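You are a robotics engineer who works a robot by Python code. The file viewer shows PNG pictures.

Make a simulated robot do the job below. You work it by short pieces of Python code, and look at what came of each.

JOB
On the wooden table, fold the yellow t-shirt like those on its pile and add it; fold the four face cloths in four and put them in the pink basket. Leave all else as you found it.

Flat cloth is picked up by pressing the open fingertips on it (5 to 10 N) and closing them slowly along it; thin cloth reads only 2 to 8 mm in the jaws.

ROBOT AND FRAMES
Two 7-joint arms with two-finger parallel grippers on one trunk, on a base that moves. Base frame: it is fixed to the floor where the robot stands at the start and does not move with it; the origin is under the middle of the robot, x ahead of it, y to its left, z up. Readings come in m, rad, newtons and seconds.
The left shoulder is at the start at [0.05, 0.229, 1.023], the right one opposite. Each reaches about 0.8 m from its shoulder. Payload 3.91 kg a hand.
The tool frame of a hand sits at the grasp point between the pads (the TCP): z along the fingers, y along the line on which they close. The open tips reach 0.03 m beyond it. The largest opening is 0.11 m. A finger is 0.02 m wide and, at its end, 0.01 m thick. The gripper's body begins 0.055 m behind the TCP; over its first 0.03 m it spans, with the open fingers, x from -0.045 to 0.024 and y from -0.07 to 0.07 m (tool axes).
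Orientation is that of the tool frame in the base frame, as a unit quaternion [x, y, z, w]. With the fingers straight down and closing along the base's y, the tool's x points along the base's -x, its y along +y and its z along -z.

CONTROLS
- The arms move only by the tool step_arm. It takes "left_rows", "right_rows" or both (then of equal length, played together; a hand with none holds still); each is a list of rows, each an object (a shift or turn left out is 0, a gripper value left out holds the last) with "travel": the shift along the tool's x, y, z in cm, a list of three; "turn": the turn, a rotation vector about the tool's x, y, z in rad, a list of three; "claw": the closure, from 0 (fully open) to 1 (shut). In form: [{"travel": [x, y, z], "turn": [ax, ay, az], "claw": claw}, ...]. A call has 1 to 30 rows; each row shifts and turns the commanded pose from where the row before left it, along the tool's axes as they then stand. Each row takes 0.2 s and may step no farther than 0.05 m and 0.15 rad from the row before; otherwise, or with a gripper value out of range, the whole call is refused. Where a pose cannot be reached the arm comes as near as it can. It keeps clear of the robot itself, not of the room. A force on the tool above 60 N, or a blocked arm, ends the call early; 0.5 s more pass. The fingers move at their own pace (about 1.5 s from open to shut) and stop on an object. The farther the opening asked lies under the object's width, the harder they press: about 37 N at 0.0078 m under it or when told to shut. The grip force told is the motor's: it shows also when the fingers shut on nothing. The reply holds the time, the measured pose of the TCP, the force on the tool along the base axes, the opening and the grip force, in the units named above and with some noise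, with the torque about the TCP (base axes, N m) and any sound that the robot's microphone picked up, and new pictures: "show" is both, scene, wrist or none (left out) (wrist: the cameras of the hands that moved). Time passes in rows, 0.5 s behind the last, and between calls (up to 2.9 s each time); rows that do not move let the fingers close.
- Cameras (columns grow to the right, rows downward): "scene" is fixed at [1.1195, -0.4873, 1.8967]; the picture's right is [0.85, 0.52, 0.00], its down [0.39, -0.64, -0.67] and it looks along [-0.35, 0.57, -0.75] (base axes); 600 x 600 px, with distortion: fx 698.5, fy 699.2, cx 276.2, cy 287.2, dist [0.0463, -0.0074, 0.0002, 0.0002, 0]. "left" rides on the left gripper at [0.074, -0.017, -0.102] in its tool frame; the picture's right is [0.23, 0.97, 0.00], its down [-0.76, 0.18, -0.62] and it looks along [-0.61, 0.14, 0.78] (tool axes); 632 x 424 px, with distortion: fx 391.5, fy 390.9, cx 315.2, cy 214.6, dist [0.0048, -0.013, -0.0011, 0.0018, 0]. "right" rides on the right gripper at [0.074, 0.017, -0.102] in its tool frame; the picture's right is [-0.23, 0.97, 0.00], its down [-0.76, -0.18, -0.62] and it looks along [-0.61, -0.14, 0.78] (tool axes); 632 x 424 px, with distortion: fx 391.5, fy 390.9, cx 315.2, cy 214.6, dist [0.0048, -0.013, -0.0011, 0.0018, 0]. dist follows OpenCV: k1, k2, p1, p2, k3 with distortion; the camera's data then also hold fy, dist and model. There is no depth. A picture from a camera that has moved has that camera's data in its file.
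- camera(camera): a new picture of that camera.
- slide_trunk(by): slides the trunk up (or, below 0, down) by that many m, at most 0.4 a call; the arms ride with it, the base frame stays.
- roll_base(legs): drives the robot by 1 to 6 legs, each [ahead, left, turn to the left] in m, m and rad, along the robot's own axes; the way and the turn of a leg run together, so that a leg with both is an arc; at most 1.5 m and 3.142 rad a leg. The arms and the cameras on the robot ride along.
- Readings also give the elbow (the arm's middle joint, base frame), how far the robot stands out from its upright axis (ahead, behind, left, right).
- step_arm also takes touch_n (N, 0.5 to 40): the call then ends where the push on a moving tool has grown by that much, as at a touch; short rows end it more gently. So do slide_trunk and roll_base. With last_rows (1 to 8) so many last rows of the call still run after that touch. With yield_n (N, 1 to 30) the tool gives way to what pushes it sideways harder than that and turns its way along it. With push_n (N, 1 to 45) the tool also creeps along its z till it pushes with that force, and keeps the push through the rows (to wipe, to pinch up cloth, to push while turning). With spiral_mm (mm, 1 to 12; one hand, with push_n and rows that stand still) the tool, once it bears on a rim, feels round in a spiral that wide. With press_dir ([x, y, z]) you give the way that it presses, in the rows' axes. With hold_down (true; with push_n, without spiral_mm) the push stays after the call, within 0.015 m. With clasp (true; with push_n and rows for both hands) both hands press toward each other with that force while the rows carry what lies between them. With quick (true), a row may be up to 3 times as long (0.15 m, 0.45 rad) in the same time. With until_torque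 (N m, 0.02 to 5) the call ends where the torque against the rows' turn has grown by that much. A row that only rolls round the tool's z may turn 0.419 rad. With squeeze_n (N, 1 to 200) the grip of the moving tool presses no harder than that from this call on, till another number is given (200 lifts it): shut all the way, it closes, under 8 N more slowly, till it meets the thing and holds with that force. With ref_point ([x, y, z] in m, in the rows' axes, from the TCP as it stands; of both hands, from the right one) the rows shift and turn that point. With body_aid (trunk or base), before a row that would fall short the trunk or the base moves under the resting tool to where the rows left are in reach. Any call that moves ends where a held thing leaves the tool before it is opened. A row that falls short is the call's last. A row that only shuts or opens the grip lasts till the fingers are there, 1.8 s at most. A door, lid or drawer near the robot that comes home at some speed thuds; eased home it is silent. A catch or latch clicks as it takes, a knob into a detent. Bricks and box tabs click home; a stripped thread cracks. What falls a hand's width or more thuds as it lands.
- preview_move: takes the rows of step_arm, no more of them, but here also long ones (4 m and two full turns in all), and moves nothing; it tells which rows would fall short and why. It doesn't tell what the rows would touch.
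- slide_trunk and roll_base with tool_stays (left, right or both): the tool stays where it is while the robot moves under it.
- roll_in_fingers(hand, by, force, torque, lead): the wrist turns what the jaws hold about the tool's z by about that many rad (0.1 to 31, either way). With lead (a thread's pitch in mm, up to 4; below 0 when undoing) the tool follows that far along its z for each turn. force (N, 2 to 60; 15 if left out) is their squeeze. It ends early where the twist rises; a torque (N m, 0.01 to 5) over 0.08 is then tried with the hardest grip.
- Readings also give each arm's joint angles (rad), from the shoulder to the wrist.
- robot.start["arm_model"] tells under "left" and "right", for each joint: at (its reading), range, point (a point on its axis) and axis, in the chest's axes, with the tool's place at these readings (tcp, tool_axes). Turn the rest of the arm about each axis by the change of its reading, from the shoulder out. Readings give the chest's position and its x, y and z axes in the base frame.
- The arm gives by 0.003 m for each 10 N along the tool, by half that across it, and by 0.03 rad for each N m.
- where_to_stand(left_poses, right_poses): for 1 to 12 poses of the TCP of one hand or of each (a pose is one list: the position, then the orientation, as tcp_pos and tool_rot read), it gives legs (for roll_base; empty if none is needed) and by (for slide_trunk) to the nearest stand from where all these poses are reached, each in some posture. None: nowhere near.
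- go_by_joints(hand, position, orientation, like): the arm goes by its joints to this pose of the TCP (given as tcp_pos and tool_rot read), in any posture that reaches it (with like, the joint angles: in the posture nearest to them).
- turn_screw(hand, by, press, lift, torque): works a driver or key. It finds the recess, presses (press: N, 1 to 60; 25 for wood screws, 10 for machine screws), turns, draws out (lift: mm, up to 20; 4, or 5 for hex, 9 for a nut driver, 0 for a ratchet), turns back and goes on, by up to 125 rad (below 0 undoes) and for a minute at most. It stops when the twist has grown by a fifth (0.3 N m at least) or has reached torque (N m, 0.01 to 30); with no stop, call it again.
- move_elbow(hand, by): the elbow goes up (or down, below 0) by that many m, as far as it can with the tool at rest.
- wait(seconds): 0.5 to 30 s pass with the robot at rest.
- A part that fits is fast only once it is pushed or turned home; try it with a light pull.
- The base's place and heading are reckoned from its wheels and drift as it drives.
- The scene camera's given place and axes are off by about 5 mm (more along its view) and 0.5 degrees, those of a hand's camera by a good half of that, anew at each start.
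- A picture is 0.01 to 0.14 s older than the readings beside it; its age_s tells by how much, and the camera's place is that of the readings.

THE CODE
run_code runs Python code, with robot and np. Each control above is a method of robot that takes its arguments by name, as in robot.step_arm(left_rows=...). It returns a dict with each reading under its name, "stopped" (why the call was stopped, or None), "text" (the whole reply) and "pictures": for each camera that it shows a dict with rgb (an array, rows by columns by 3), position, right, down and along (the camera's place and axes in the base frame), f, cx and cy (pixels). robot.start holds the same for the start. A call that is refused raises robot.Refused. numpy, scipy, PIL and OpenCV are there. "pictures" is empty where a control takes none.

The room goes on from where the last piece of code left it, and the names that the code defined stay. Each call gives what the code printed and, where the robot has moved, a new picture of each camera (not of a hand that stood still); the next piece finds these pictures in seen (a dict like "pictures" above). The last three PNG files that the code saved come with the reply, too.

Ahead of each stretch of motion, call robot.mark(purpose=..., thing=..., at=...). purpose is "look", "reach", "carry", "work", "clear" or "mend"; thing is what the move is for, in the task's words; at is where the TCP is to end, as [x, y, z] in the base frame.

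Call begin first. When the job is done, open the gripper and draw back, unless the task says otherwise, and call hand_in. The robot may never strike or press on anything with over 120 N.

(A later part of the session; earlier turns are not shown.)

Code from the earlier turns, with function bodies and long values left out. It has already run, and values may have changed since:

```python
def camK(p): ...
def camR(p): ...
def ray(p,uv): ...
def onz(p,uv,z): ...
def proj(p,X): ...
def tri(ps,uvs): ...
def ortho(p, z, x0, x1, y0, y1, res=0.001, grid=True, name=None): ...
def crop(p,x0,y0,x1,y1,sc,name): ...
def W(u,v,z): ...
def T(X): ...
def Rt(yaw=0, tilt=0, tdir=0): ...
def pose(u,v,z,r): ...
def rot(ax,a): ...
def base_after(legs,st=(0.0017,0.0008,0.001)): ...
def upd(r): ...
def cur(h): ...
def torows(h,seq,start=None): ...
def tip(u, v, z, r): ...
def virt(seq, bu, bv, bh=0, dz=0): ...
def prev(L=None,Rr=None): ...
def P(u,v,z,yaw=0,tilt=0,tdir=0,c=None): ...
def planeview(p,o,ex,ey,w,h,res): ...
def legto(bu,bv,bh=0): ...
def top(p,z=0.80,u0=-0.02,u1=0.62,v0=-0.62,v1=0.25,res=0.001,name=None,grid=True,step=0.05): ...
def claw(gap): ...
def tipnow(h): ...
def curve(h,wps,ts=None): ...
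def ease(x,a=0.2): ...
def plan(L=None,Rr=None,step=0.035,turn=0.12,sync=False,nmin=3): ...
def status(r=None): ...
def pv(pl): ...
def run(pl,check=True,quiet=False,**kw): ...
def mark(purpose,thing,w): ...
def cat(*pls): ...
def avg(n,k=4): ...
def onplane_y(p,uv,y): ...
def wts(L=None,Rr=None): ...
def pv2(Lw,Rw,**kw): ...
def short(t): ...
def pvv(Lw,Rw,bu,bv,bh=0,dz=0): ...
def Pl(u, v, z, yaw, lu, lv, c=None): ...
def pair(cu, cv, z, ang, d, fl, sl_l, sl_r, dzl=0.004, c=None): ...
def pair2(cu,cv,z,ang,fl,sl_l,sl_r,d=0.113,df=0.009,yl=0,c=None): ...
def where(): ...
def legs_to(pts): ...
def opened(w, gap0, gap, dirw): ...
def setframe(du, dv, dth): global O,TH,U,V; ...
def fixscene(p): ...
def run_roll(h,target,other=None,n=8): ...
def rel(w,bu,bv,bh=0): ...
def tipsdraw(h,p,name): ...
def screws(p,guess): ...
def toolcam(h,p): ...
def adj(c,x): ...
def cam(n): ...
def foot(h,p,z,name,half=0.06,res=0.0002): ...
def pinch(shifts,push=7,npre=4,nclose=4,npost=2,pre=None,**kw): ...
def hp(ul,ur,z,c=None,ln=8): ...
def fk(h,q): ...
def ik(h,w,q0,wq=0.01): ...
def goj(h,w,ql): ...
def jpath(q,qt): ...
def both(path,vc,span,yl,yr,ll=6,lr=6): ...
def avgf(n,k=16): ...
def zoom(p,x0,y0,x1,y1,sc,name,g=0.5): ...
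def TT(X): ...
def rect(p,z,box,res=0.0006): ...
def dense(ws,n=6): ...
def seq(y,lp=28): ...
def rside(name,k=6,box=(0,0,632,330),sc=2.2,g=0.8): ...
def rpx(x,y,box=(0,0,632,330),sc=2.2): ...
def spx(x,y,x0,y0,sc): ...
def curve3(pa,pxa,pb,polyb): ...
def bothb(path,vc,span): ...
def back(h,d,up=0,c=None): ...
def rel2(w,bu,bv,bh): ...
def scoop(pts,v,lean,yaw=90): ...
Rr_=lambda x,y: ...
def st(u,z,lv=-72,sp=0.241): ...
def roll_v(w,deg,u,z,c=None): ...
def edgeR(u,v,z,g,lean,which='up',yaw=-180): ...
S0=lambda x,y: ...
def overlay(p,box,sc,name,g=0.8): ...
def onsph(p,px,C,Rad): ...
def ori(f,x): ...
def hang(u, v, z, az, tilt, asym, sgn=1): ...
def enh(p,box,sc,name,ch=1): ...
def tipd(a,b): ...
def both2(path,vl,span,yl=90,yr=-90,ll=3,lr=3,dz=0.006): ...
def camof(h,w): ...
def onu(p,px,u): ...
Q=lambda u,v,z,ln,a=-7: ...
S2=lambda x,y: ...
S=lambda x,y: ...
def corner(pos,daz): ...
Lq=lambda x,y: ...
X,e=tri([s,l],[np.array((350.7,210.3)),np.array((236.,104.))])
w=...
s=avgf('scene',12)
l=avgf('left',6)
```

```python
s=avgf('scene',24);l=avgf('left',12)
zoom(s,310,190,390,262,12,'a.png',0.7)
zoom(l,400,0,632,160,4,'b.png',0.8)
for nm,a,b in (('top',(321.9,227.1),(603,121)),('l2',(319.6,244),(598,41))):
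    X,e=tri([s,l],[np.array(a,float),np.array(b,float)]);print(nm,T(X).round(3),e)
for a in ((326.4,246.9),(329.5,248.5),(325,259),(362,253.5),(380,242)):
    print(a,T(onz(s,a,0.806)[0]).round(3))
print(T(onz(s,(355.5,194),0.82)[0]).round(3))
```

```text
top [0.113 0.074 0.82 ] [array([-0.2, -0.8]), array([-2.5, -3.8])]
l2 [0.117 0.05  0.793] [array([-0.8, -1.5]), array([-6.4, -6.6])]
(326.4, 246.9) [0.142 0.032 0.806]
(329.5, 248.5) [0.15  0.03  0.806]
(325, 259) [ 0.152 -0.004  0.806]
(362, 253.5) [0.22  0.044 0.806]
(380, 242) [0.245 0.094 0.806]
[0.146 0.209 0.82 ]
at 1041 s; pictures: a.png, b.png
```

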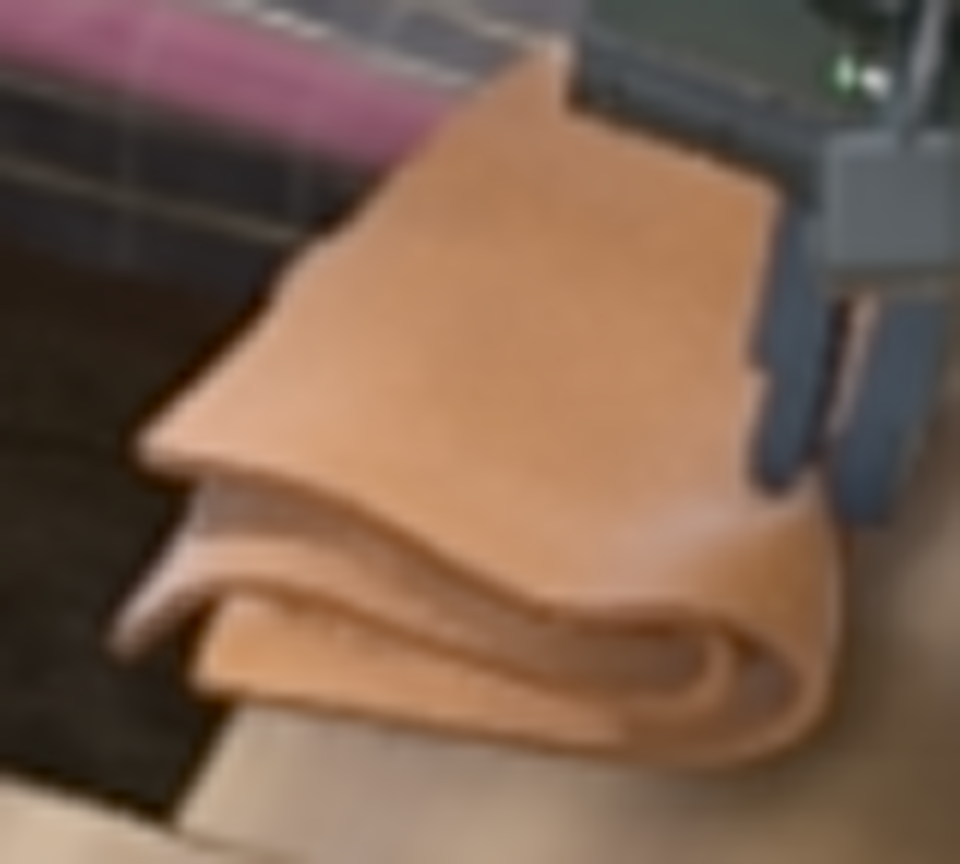

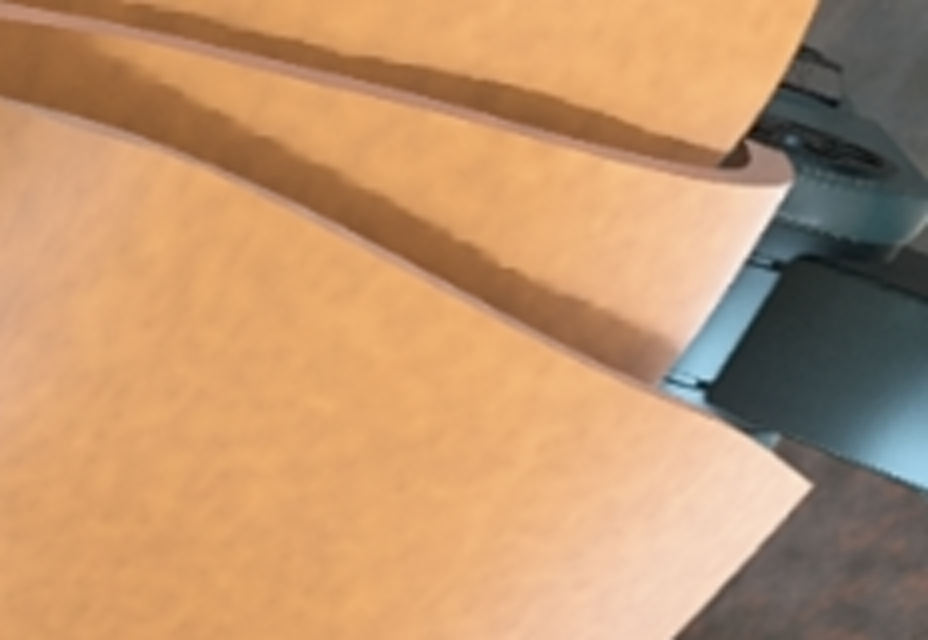

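```python
w=[P(0.221,0.105,0.833,104,-3)]
mark('work','orange face cloth',w[-1])
r=run(plan(w,step=0.01,turn=0.07))
s=avgf('scene',24);l=avgf('left',12)
zoom(s,310,190,390,262,12,'a.png',0.7)
zoom(l,200,0,632,300,2.2,'b.png',0.8)
```

```text
left tip [0.2216 0.1048 0.8324] F [0.1, -0.1, 0.1] gap 0.0051 grip 21.3 q [1.78, 0.3, -2.09, 1.18, -1.15, 1.28, -0.52] elb [0.02 0.3  1.14]
right tip [ 0.1001 -0.4307  0.9997] F [0.4, -0.7, 0.3] gap 0.1096 grip 0.0 q [1.96, 1.21, -1.66, 1.57, -1.45, 1.77, -1.25] elb [-0.2  -0.51  1.13]
t 1042.4 stopped: None
  > left joints allow a turn about the tool's z of: [2.443, -3.665]
  > stops so far: 1
at 1042 s; pictures: scene, left, a.png, b.png
```

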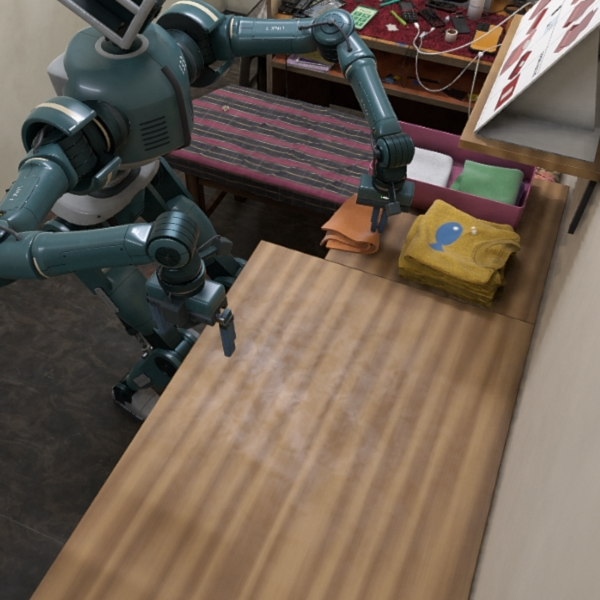

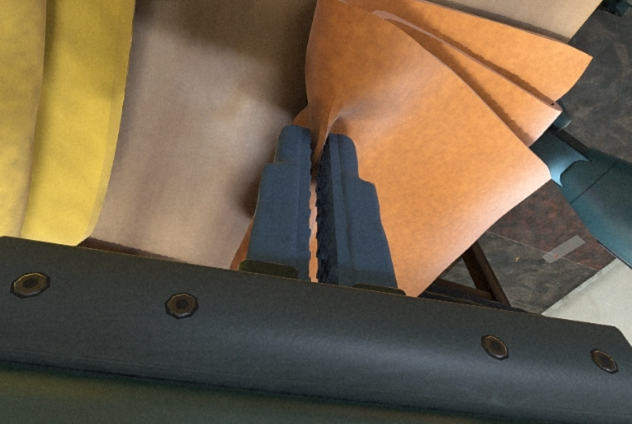

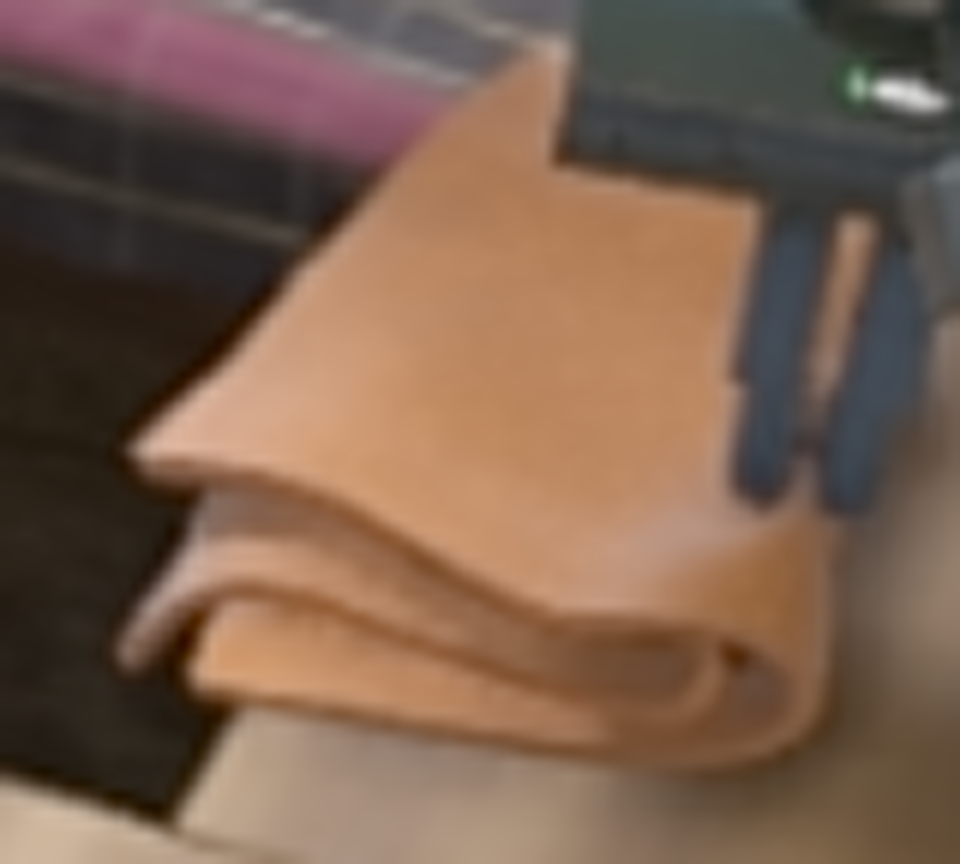

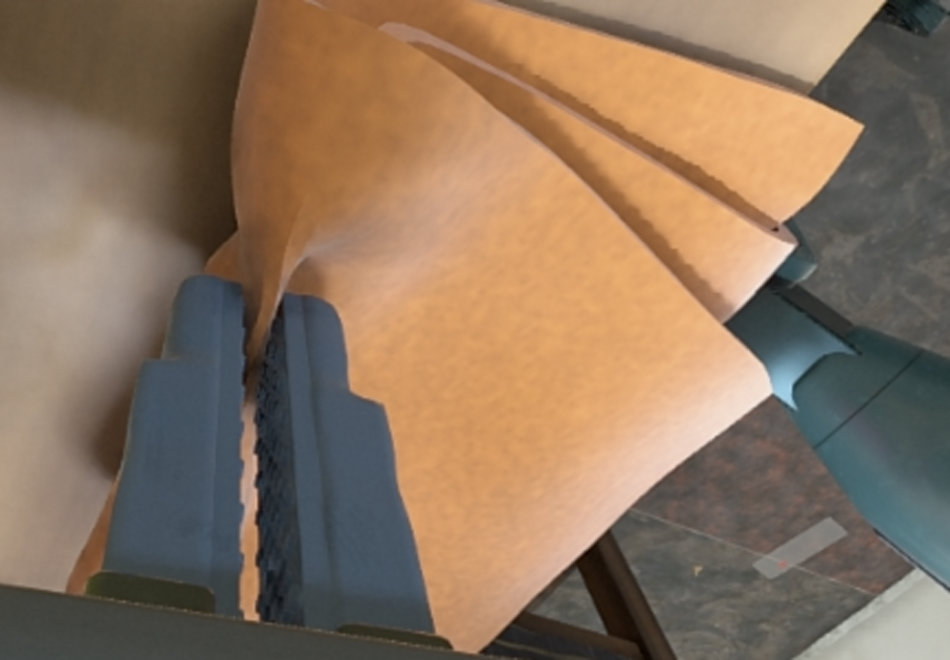

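```python
wp=[P(0.228,0.107,0.86,100,0,0,claw(.028)),P(0.194,0.11,0.892,93,14,0,claw(.045)),P(0.104,0.112,0.875,90,42,0,claw(.09)),P(0.072,0.113,0.83,90,56,0,0.0)]
mark('clear','orange face cloth',wp[0])
p0,r0=cur('left')
r=run({'left':[(p0,r0,claw(g)) for g in (0.016,0.024,0.026)]},quiet=True)
mark('reach','orange face cloth',wp[-1])
r=run(plan(wp,step=0.028))
s=avgf('scene',24);l=avgf('left',12)
zoom(s,310,190,390,262,12,'a.png',0.7)
zoom(l,0,0,632,300,1.8,'b.png',0.7)
```

```text
left tip [0.0715 0.1122 0.8302] F [-0.5, 0.4, 0.5] gap 0.1085 grip 0.0 q [1.77, 0.33, -2.38, 2.43, -2.78, 1.67, 0.86] elb [0.02 0.31 1.13]
right tip [ 0.1002 -0.4307  0.9997] F [0.4, -0.7, 0.2] gap 0.1096 grip 0.0 q [1.96, 1.21, -1.66, 1.58, -1.45, 1.77, -1.25] elb [-0.2  -0.51  1.13]
t 1046.9 stopped: None
  > left joints allow a turn about the tool's z of: [4.014, -2.269]
  > stops so far: 1
at 1047 s; pictures: scene, left, a.png, b.png
```

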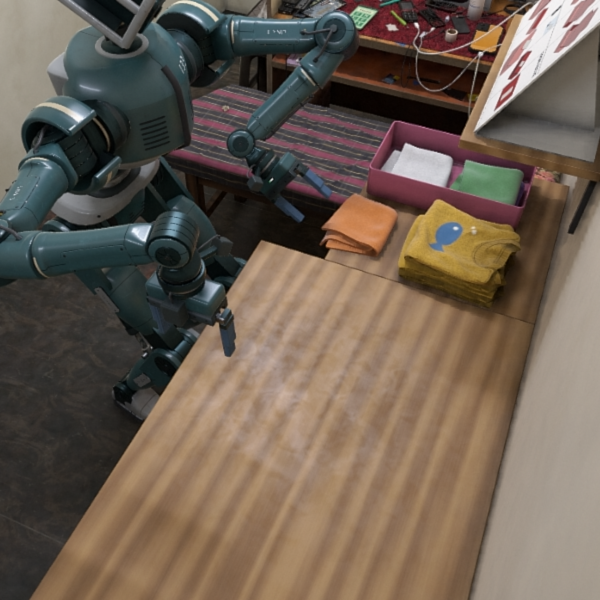

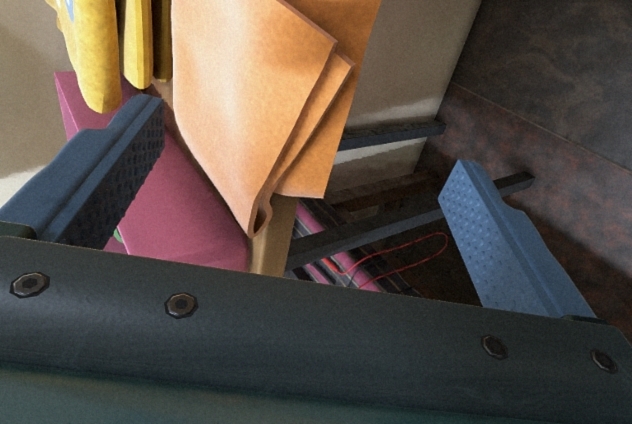

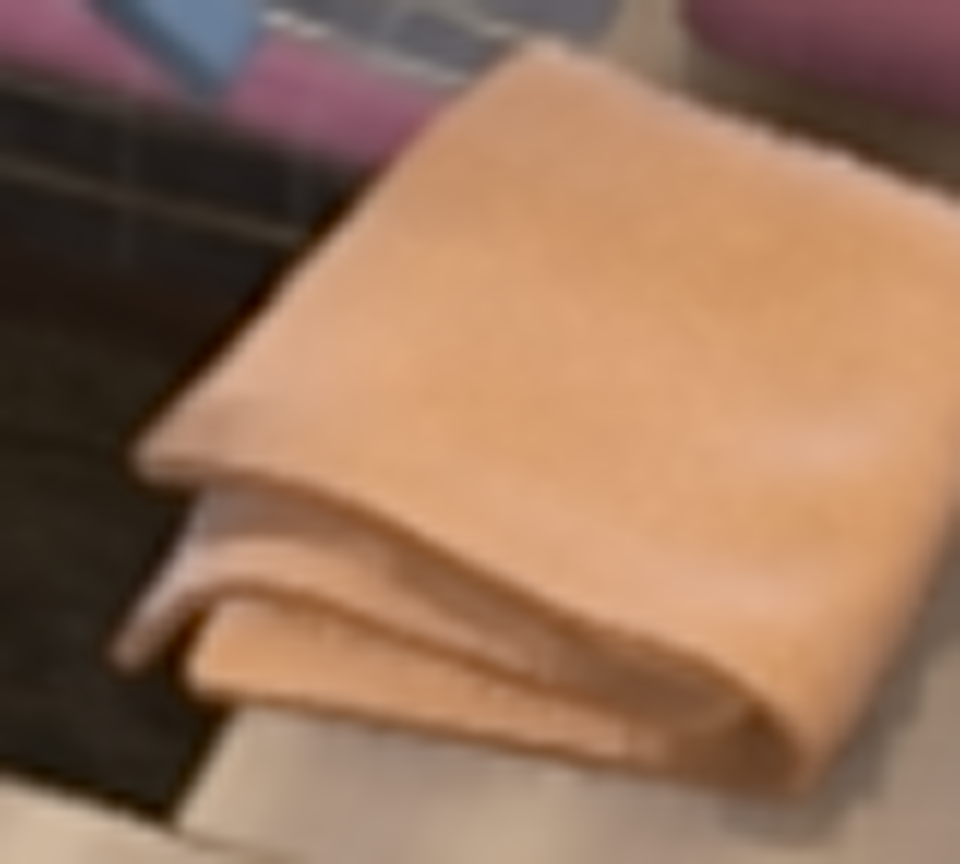

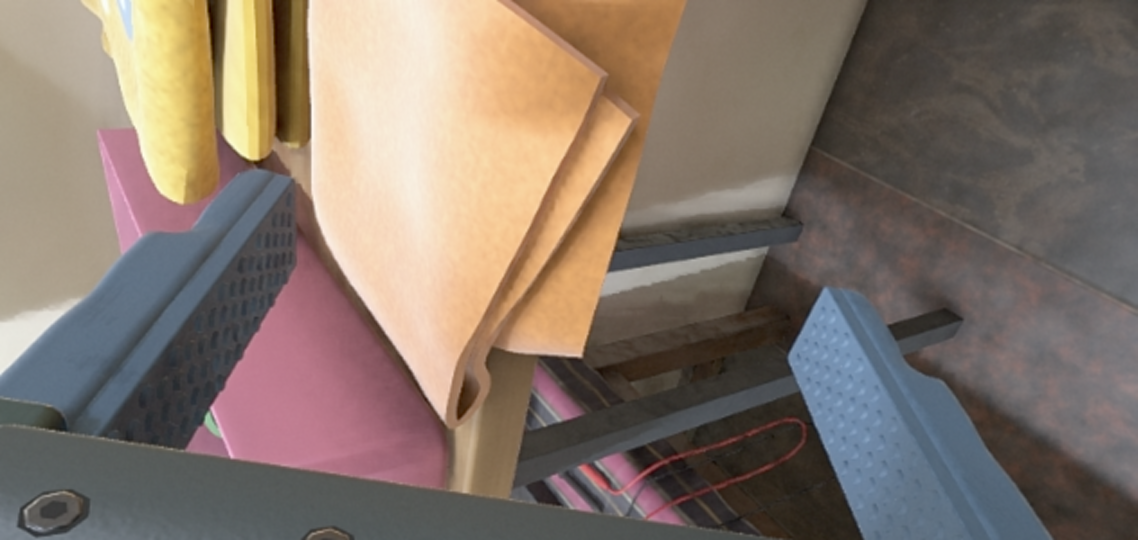

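```python
print(np.round(T(np.array(l['position'])),3))
for nm,q in (('L1',(0.113,0.072,0.82)),('L2',(0.117,0.05,0.793)),('L3',(0.135,0.03,0.806)),('far',(0.14,0.206,0.82)),('edge',(0.144,0.2,0.802)),('edge',(0.144,0.26,0.802)),('edge',(0.144,0.1,0.802)),('edgelow',(0.144,0.2,0.78))):
    print(nm,np.round(proj(l,W(*q))[0],0))
for nm,px in (('c1',(336,42)),('c2',(353,64)),('c3',(324,197)),('c3b',(275,193)),('loop',(251,236)),('top of edge',(380,0))):
    print(nm,[ (z,T(onz(l,px,z)[0]).round(3).tolist()) for z in (0.78,0.795,0.806,0.82,0.83)])
zoom(l,200,0,400,280,4,'b.png',1.0)
zoom(s,310,185,410,265,10,'a.png',0.8)
```

```text
[-0.03   0.039  0.918]
L1 [302.   8.]
L2 [363. -48.]
L3 [ 325. -124.]
far [237. 219.]
edge [260. 203.]
edge [249. 264.]
edge [288.  51.]
edgelow [288. 197.]
c1 [(0.78, [0.135, 0.092, 0.78]), (0.795, [0.117, 0.086, 0.795]), (0.806, [0.104, 0.082, 0.806]), (0.82, [0.087, 0.076, 0.82]), (0.83, [0.075, 0.072, 0.83])]
c2 [(0.78, [0.118, 0.096, 0.78]), (0.795, [0.102, 0.09, 0.795]), (0.806, [0.09, 0.085, 0.806]), (0.82, [0.075, 0.08, 0.82]), (0.83, [0.065, 0.075, 0.83])]
c3 [(0.78, [0.11, 0.174, 0.78]), (0.795, [0.095, 0.16, 0.795]), (0.806, [0.084, 0.149, 0.806]), (0.82, [0.07, 0.135, 0.82]), (0.83, [0.06, 0.125, 0.83])]
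c3b [(0.78, [0.16, 0.208, 0.78]), (0.795, [0.14, 0.19, 0.795]), (0.806, [0.125, 0.176, 0.806]), (0.82, [0.105, 0.159, 0.82]), (0.83, [0.092, 0.147, 0.83])]
loop [(0.78, [0.182, 0.271, 0.78]), (0.795, [0.159, 0.246, 0.795]), (0.806, [0.142, 0.227, 0.806]), (0.82, [0.121, 0.204, 0.82]), (0.83, [0.105, 0.187, 0.83])]
top of edge [(0.78, [0.113, 0.066, 0.78]), (0.795, [0.097, 0.063, 0.795]), (0.806, [0.086, 0.06, 0.806]), (0.82, [0.072, 0.058, 0.82]), (0.83, [0.061, 0.056, 0.83])]
at 1047 s; pictures: b.png, a.png
```

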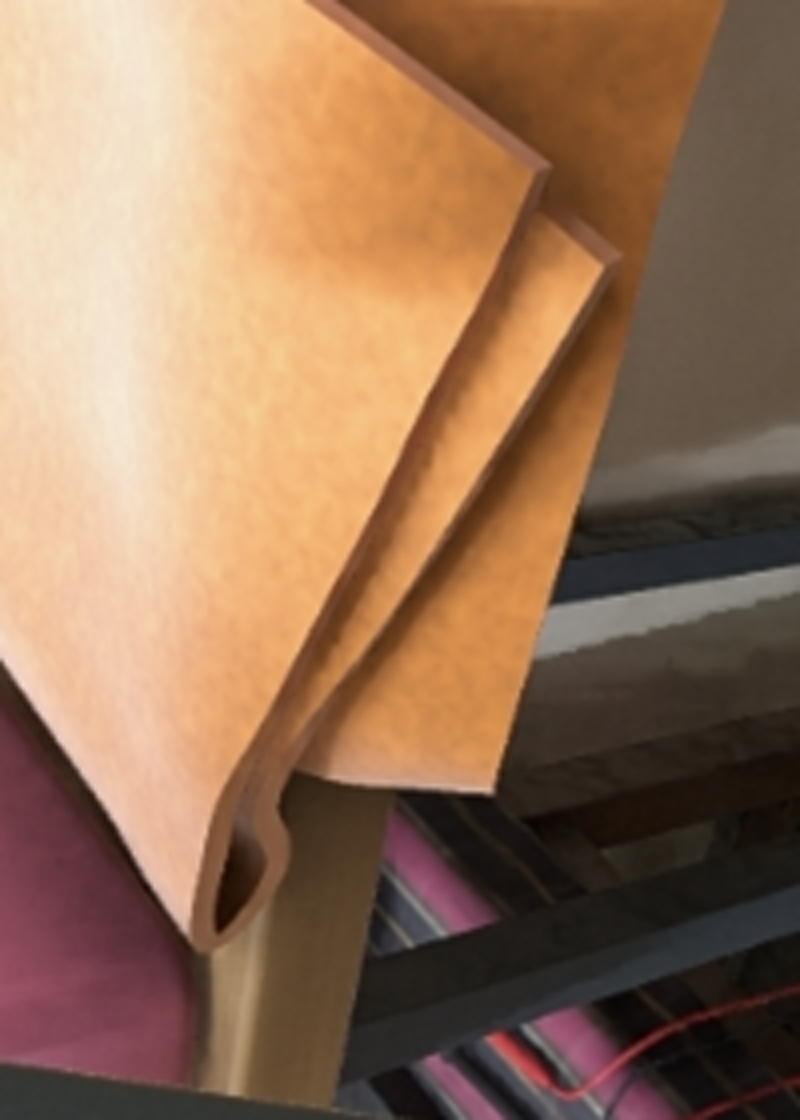

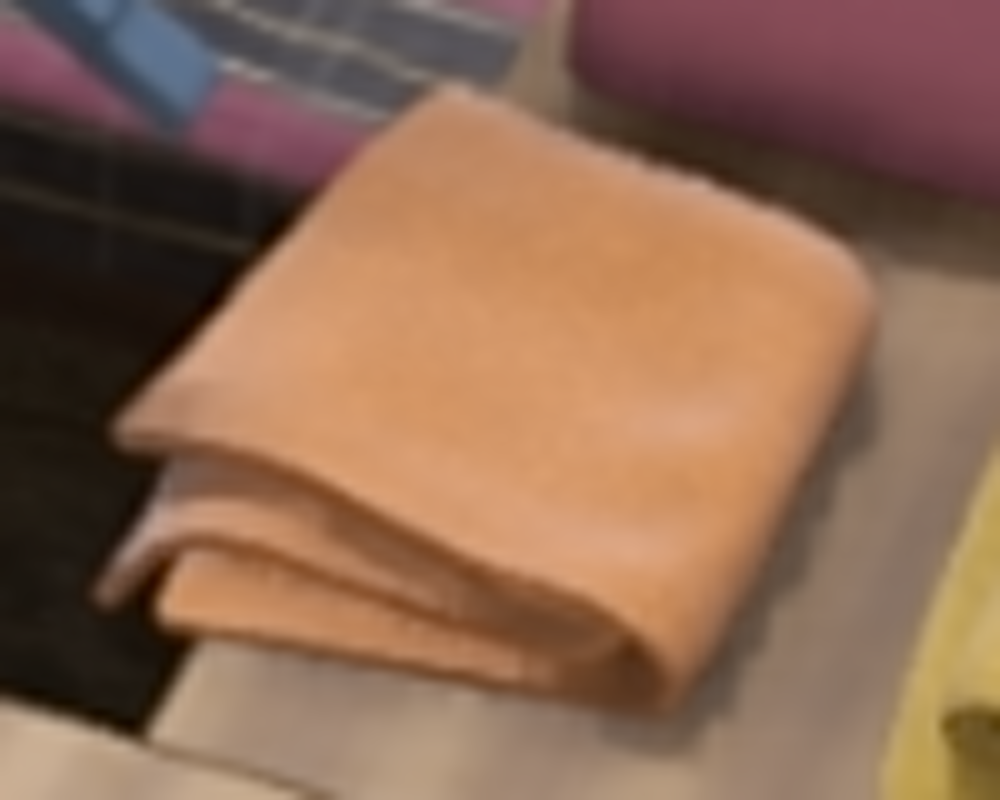

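```python
for nm,a,b in (('far top corner',(354.8,194.0),(250,234)),('L1 near',(321.3,228.5),(337,42))):
    X,e=tri([s,l],[np.array(a,float),np.array(b,float)]);print(nm,T(X).round(3),e)
# scene points along the top half's far edge
for px in ((356,194),(365,198.5),(378,203.5),(390,208),(397.5,214)):
    print(px,[T(onz(s,px,z)[0]).round(3).tolist() for z in (0.815,0.83)])
# basket foot
for px in ((367.5,191),(372,196),(385,201),(405,205)):
    print('basket',px,T(onz(s,px,0.803)[0]).round(3))
# table edge from the picture taken after the yaw
w0=P(0.2216,0.1048,0.8324,104,-3)
p1,r1=cur('left')
q=dict(l)
Rr_=w0[1]*r1.inv()
q['position']=w0[0]+Rr_.apply(np.array(l['position'])-p1)
for k in('right','down','along'):q[k]=Rr_.apply(np.array(l[k]))
for px in ((568,38.6),(599,0)):print('edge',T(onz(q,px,0.800)[0]).round(3))
for px in ((261,262),(263,245)):print('edge now',[T(onz(l,px,z)[0]).round(3).tolist() for z in (0.802,0.797)])
for px in ((284,272),(297,200)):print('edge low',[T(onz(l,px,z)[0]).round(3).tolist() for z in (0.775,0.77)])
zoom(l,220,170,340,285,8,'b.png',0.6)
```

```text
far top corner [0.14  0.223 0.808] [array([ 0.1, -0.2]), array([ 0.6, -0.6])]
L1 near [0.109 0.084 0.802] [array([-0.3,  0.5]), array([-2.3,  1.7])]
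(356, 194) [[0.146, 0.215, 0.815], [0.15, 0.198, 0.83]]
(365, 198.5) [[0.17, 0.208, 0.815], [0.174, 0.191, 0.83]]
(378, 203.5) [[0.203, 0.204, 0.815], [0.207, 0.187, 0.83]]
(390, 208) [[0.234, 0.2, 0.815], [0.237, 0.183, 0.83]]
(397.5, 214) [[0.255, 0.187, 0.815], [0.258, 0.171, 0.83]]
basket (367.5, 191) [0.163 0.25  0.803]
basket (372, 196) [0.179 0.237 0.803]
basket (385, 201) [0.213 0.232 0.803]
basket (405, 205) [0.26  0.237 0.803]
edge [0.143 0.03  0.8  ]
edge [0.143 0.014 0.8  ]
edge now [[0.13, 0.243, 0.802], [0.136, 0.252, 0.797]]
edge now [[0.131, 0.228, 0.802], [0.138, 0.236, 0.797]]
edge low [[0.134, 0.269, 0.775], [0.139, 0.277, 0.77]]
edge low [[0.14, 0.201, 0.775], [0.146, 0.206, 0.77]]
at 1047 s; pictures: b.png
```

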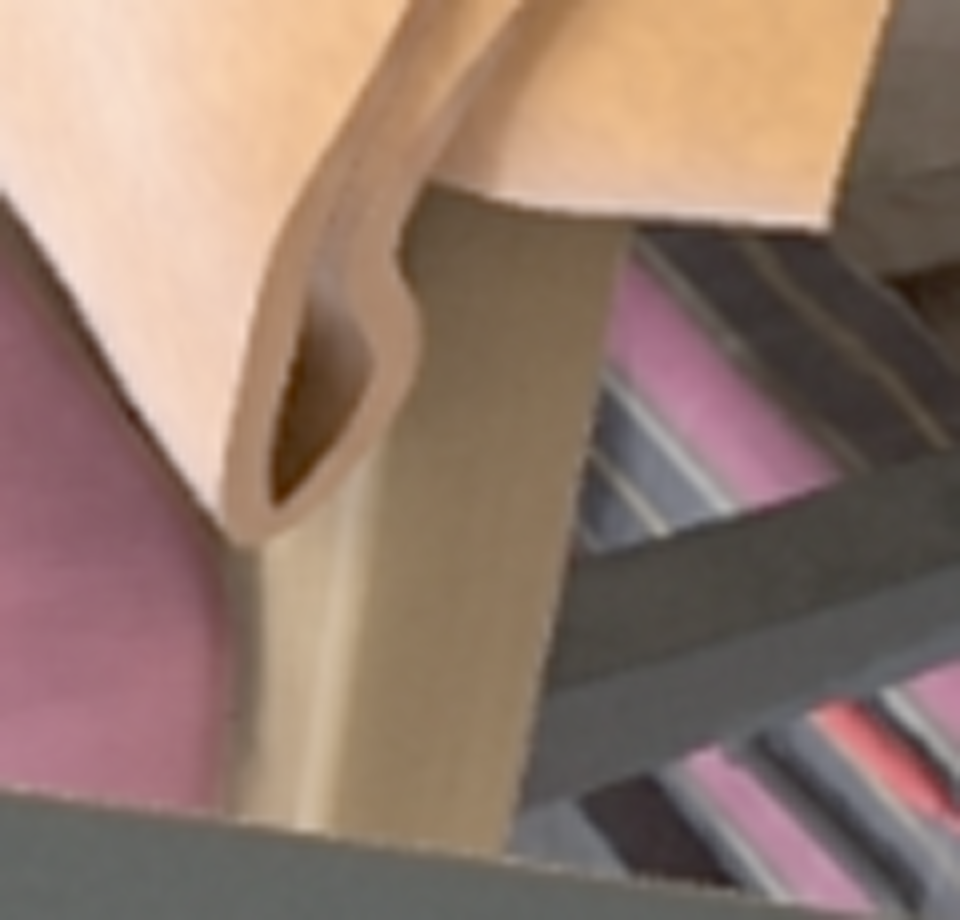

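```python
def upper(u,v,z,lean=62,yaw=90):
    h=0.0555;return P(u-h*np.cos(np.radians(lean)),v,z-h*np.sin(np.radians(lean)),yaw,lean,0,0.0)
w=[upper(0.112,0.19,0.856,60),upper(0.126,0.234,0.828),upper(0.138,0.239,0.811)]
mark('reach','orange face cloth',w[-1])
r=run(plan(w,step=0.022))
s=avgf('scene',16);l=avgf('left',8)
zoom(s,310,165,410,265,9,'a.png',0.8)
zoom(l,0,0,400,300,2.5,'b.png',0.7)
```

```text
Traceback (most recent call last):
  File "code399", line 5, in <module>
    r=run(plan(w,step=0.022))
  File "code12", line 53, in run
    if 'every row is in reach' not in t: raise RuntimeError(t)
                                         ^^^^^^^^^^^^^^^^^^^^^
RuntimeError: left hand would fall short: row 3, 4, 5, 6, 7, 8, 9 (row 3: joint 3, 5 at its end (1 is at the shoulder); short by 0.01 m and 0.017 rad; another posture of the arm reaches the last pose; with body_aid the robot looks for a place from which the rows are in reach)
at 1047 s; pictures: scene
```

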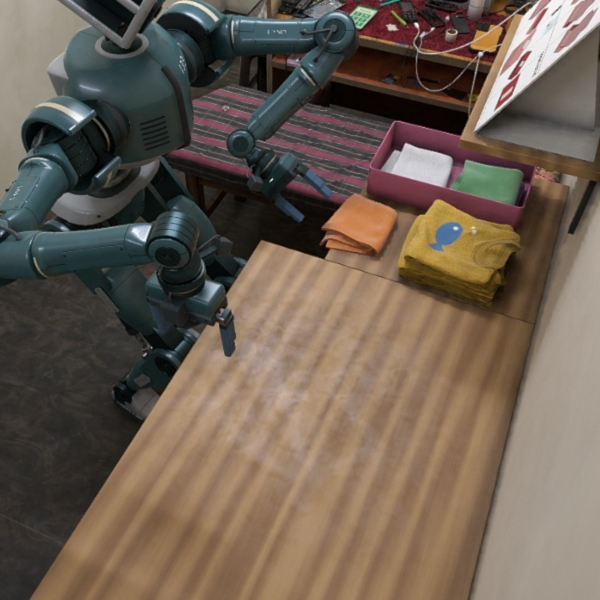

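```python
def upper(u,v,z,lean=62,tdir=0,dy=0):
    w=P(u,v,z,90+tdir+dy,lean,tdir,0.0)
    y=w[1].apply([0,1,0]);y=y*np.sign(y[2])
    return (w[0]-0.0555*y,w[1],0.0)
print(np.round(upper(0.138,0.239,0.811)[1].as_matrix(),2))
for lean in (62,55,48,40):
  for tdir in (0,15,30,-15):
    a=(lean,tdir)
    w=[upper(0.112,0.19,0.856,(lean+56)/2,tdir/2),upper(0.126,0.234,0.828,*a),upper(0.138,0.239,0.811,*a),upper(0.148,0.222,0.807,*a),upper(0.147,0.19,0.816,*a)]
    print(a,pv(plan(w,step=0.03))[:130])
```

```text
[[ 0.17 -0.46  0.87]
 [-0.99 -0.08  0.15]
 [-0.   -0.88 -0.47]]
(62, 0) left hand would fall short: row 3, 4, 5, 6, 7 (row 3: joint 3, 5 at its end (1 is at the shoulder); short by 0.022 m and 0.017 rad
(62, 15) left hand would fall short: row 4, 5, 6 (row 4: joint 3, 5 at its end (1 is at the shoulder); short by 0.03 m and 0.052 rad; anoth
(62, 30) every row is in reach
(62, -15) left hand would fall short: row 2, 3, 4, 5, 6, 7 (row 2: joint 3, 5 at its end (1 is at the shoulder); short by 0.005 m and 0.017 
(55, 0) left hand would fall short: row 3, 4, 5, 6, 7 (row 3: joint 3, 5 at its end (1 is at the shoulder); short by 0.016 m and 0.0 rad; 
(55, 15) left hand would fall short: row 5, 6 (row 5: joint 3, 5 at its end (1 is at the shoulder); short by 0.031 m and 0.07 rad; another 
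(55, 30) every row is in reach
(55, -15) left hand would fall short: row 3, 4, 5, 6, 7 (row 3: joint 3, 4, 5 at its end (1 is at the shoulder); short by 0.03 m and 0.052 r
(48, 0) left hand would fall short: row 3, 4, 5, 6, 7 (row 3: joint 3, 4, 5 at its end (1 is at the shoulder); short by 0.007 m and 0.0 ra
(48, 15) every row is in reach
(48, 30) every row is in reach
(48, -15) left hand would fall short: row 3, 4, 5, 6, 7 (row 3: joint 3, 4, 5 at its end (1 is at the shoulder); short by 0.026 m and 0.052 
(40, 0) every row is in reach
(40, 15) every row is in reach
(40, 30) every row is in reach
(40, -15) left hand would fall short: row 3, 4, 5, 6, 7 (row 3: joint 3, 4, 5 at its end (1 is at the shoulder); short by 0.018 m and 0.035
at 1047 s; pictures: scene
```

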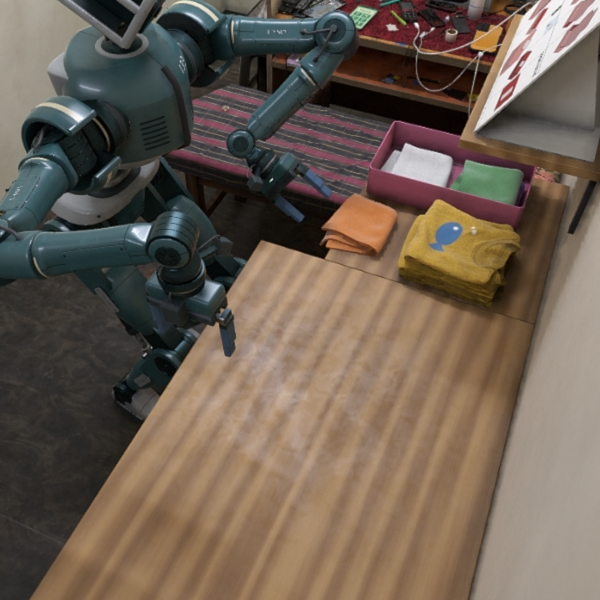

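```python
a=(42,6)
w=[upper(0.114,0.19,0.856,47,3),upper(0.128,0.235,0.829,*a),upper(0.138,0.240,0.812,*a)]
mark('reach','orange face cloth',w[-1])
r=run(plan(w,step=0.022))
s=avgf('scene',16);l=avgf('left',8)
zoom(s,310,165,410,265,9,'a.png',0.8)
zoom(l,0,0,400,300,2.5,'b.png',0.7)
```

```text
left tip [0.0976 0.2367 0.7752] F [-0.3, 0.2, 0.4] gap 0.1085 grip 0.1 q [1.58, 1.01, -2.22, 2.34, -2.84, 1.26, 0.33] elb [-0.09  0.49  1.08]
right tip [ 0.1001 -0.4306  1.    ] F [0.4, -0.5, 0.0] gap 0.1096 grip 0.1 q [1.95, 1.21, -1.65, 1.58, -1.45, 1.78, -1.24] elb [-0.2  -0.51  1.13]
t 1049.4 stopped: None
  > left joints allow a turn about the tool's z of: [3.491, -2.967]
  > stops so far: 1
at 1049 s; pictures: scene, left, a.png, b.png
```

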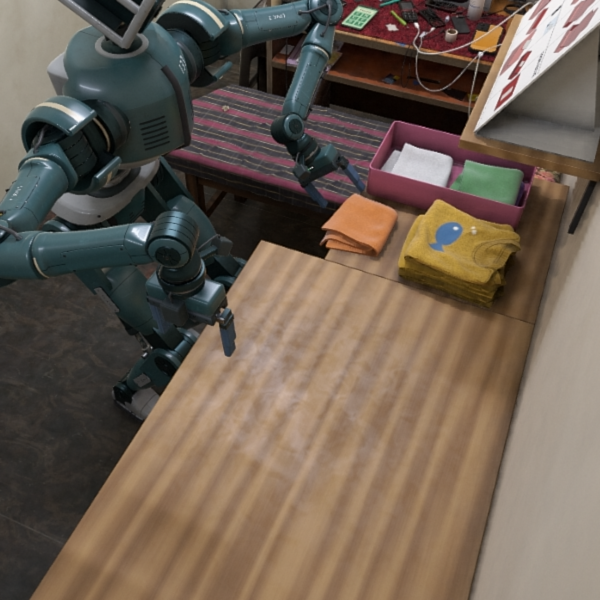

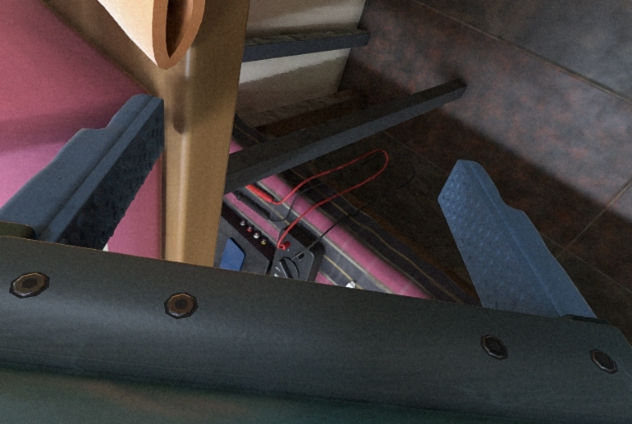

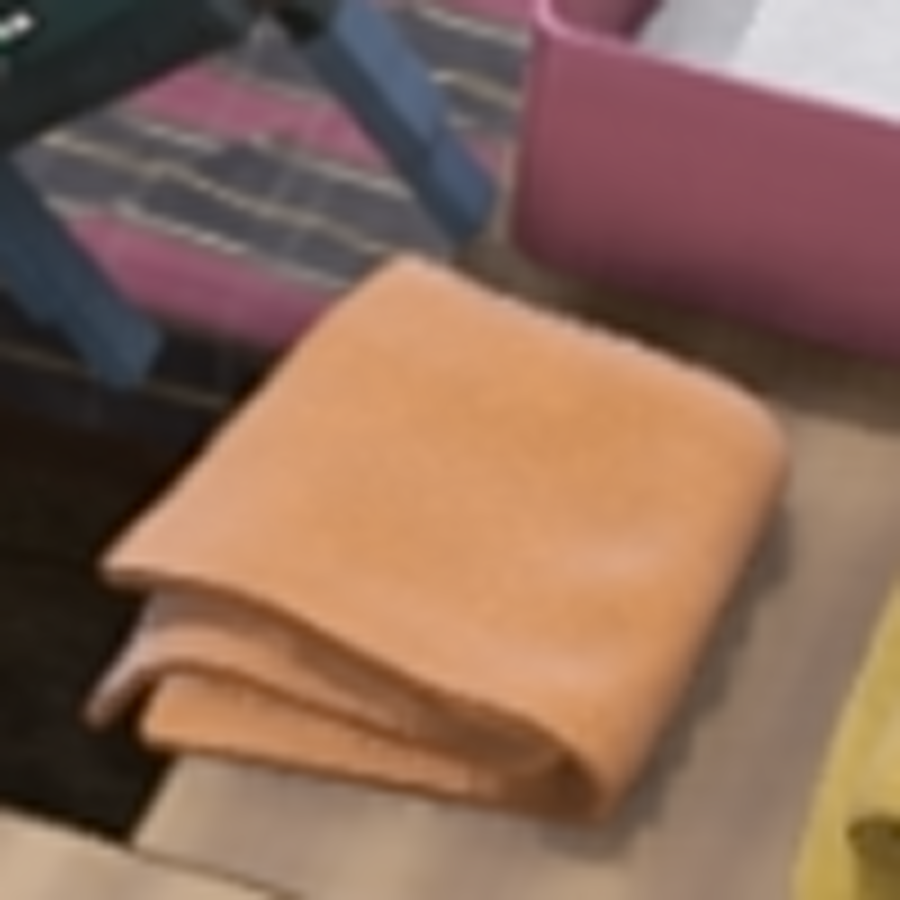

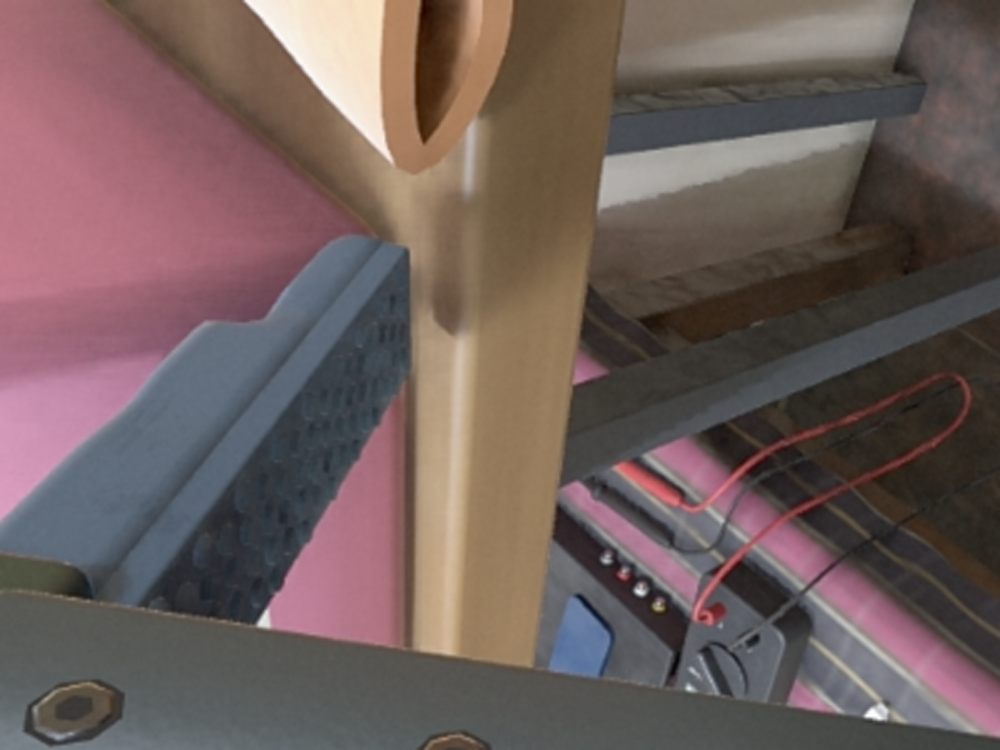

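```python
X,e=tri([s,l],[np.array((355.0,193.8)),np.array((165.,68.))]);print(T(X).round(4),e)
for px in ((165,68),(187,70),(183,200),(150,92),(100,0),(125,25)):
    print(px,[T(onz(l,px,z)[0]).round(3).tolist() for z in (0.80,0.81,0.82)])
X,e=tri([s,l],[np.array((310+455/9,165+243/9)),np.array((163.,100.))]);print('fingertip',T(X).round(4),e)
```

```text
[0.1418 0.221  0.8112] [array([ 0.2, -0.5]), array([ 2.6, -2.3])]
(165, 68) [[0.16, 0.233, 0.8], [0.145, 0.224, 0.81], [0.13, 0.215, 0.82]]
(187, 70) [[0.146, 0.226, 0.8], [0.133, 0.218, 0.81], [0.119, 0.21, 0.82]]
(183, 200) [[0.14, 0.288, 0.8], [0.127, 0.272, 0.81], [0.114, 0.257, 0.82]]
(150, 92) [[0.171, 0.249, 0.8], [0.154, 0.238, 0.81], [0.137, 0.227, 0.82]]
(100, 0) [[0.212, 0.228, 0.8], [0.19, 0.22, 0.81], [0.169, 0.211, 0.82]]
(125, 25) [[0.191, 0.229, 0.8], [0.172, 0.221, 0.81], [0.153, 0.212, 0.82]]
fingertip [0.15   0.2387 0.8059] [array([ 0.2, -0.5]), array([ 2.5, -2.4])]
at 1049 s; pictures: none, as the robot has not moved
```

```python
w=[upper(0.146,0.229,0.809,*a),upper(0.150,0.212,0.811,*a),upper(0.149,0.196,0.816,*a),upper(0.147,0.184,0.820,*a)]
mark('work','orange face cloth',w[-1])
r=run(plan(w,step=0.007),touch_n=6)
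s=avgf('scene',16);l=avgf('left',8)
zoom(s,310,165,410,265,9,'a.png',0.8)
zoom(l,0,0,400,300,2.5,'b.png',0.7)
```

```text
left tip [0.1058 0.1798 0.7826] F [-0.3, 0.2, 0.3] gap 0.1085 grip 0.1 q [1.48, 0.82, -2.06, 2.3, -2.74, 1.4, 0.36] elb [-0.04  0.44  1.06]
right tip [ 0.1001 -0.4306  0.9998] F [0.4, -0.6, 0.2] gap 0.1096 grip 0.0 q [1.95, 1.22, -1.65, 1.58, -1.45, 1.77, -1.24] elb [-0.2  -0.51  1.13]
t 1052.6 stopped: None
  > left joints allow a turn about the tool's z of: [3.665, -2.967]
  > stops so far: 1
at 1053 s; pictures: scene, left, a.png, b.png
```

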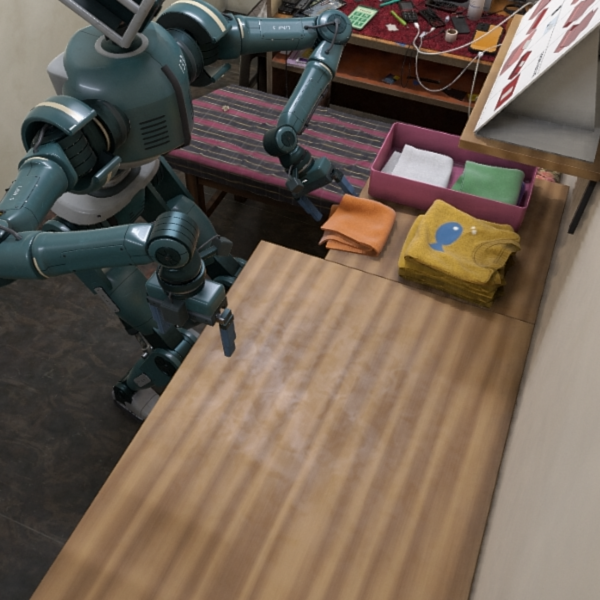

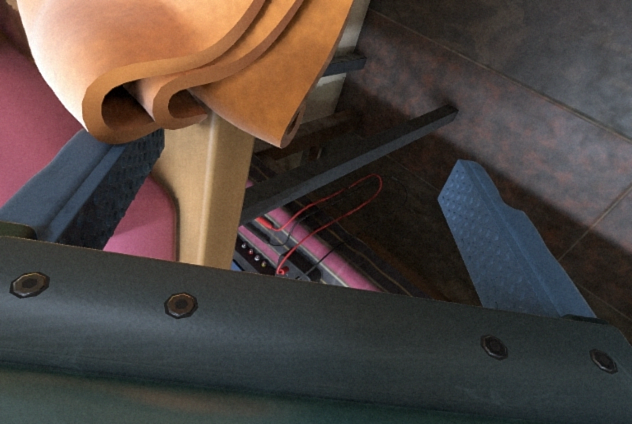

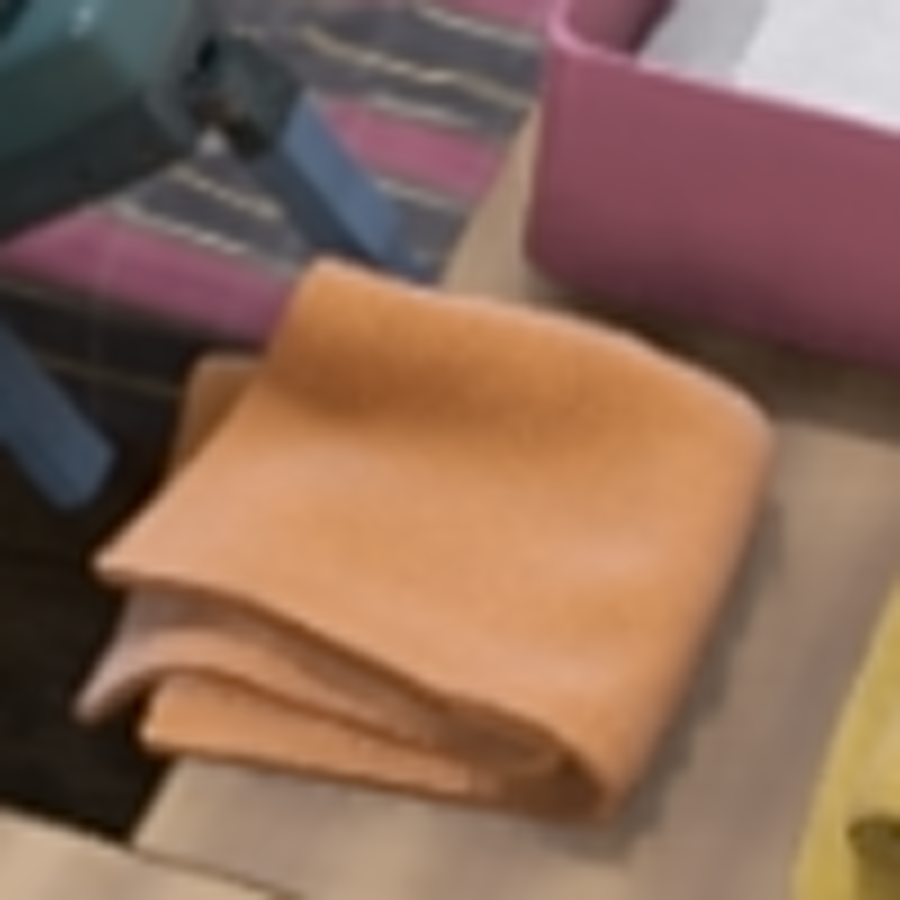

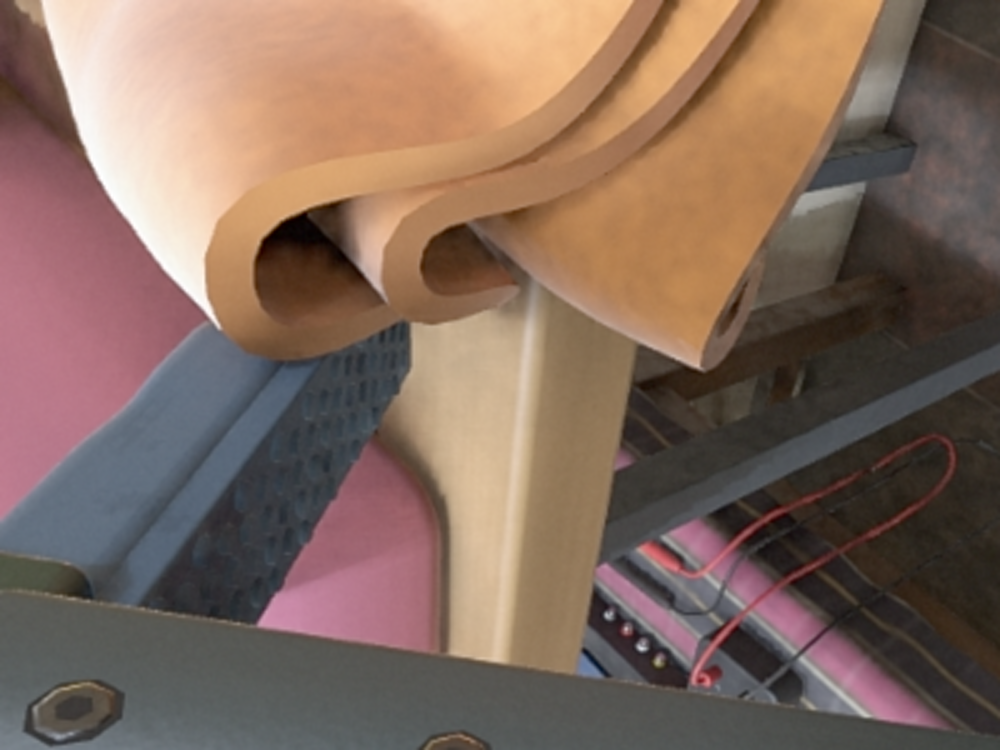

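```python
w=[upper(0.147,0.200,0.816,*a),upper(0.143,0.220,0.814,*a),upper(0.128,0.226,0.822,*a),upper(0.112,0.215,0.842,*a)]
mark('mend','orange face cloth',w[-1])
r=run(plan(w,step=0.012))
s=avgf('scene',16);l=avgf('left',8)
zoom(s,310,165,410,265,9,'a.png',0.8)
zoom(l,0,0,400,300,2.5,'b.png',0.7)
```

```text
left tip [0.0714 0.2106 0.8051] F [-0.6, 0.3, 0.1] gap 0.1085 grip 0.1 q [1.54, 0.98, -2.1, 2.47, -2.77, 1.43, 0.33] elb [-0.08  0.48  1.07]
right tip [ 0.1001 -0.4307  0.9997] F [0.3, -0.7, 0.2] gap 0.1096 grip 0.0 q [1.95, 1.21, -1.65, 1.58, -1.45, 1.78, -1.24] elb [-0.2  -0.51  1.13]
t 1055.2 stopped: None
  > left joints allow a turn about the tool's z of: [3.665, -2.967]
  > stops so far: 1
at 1055 s; pictures: scene, left, a.png, b.png
```

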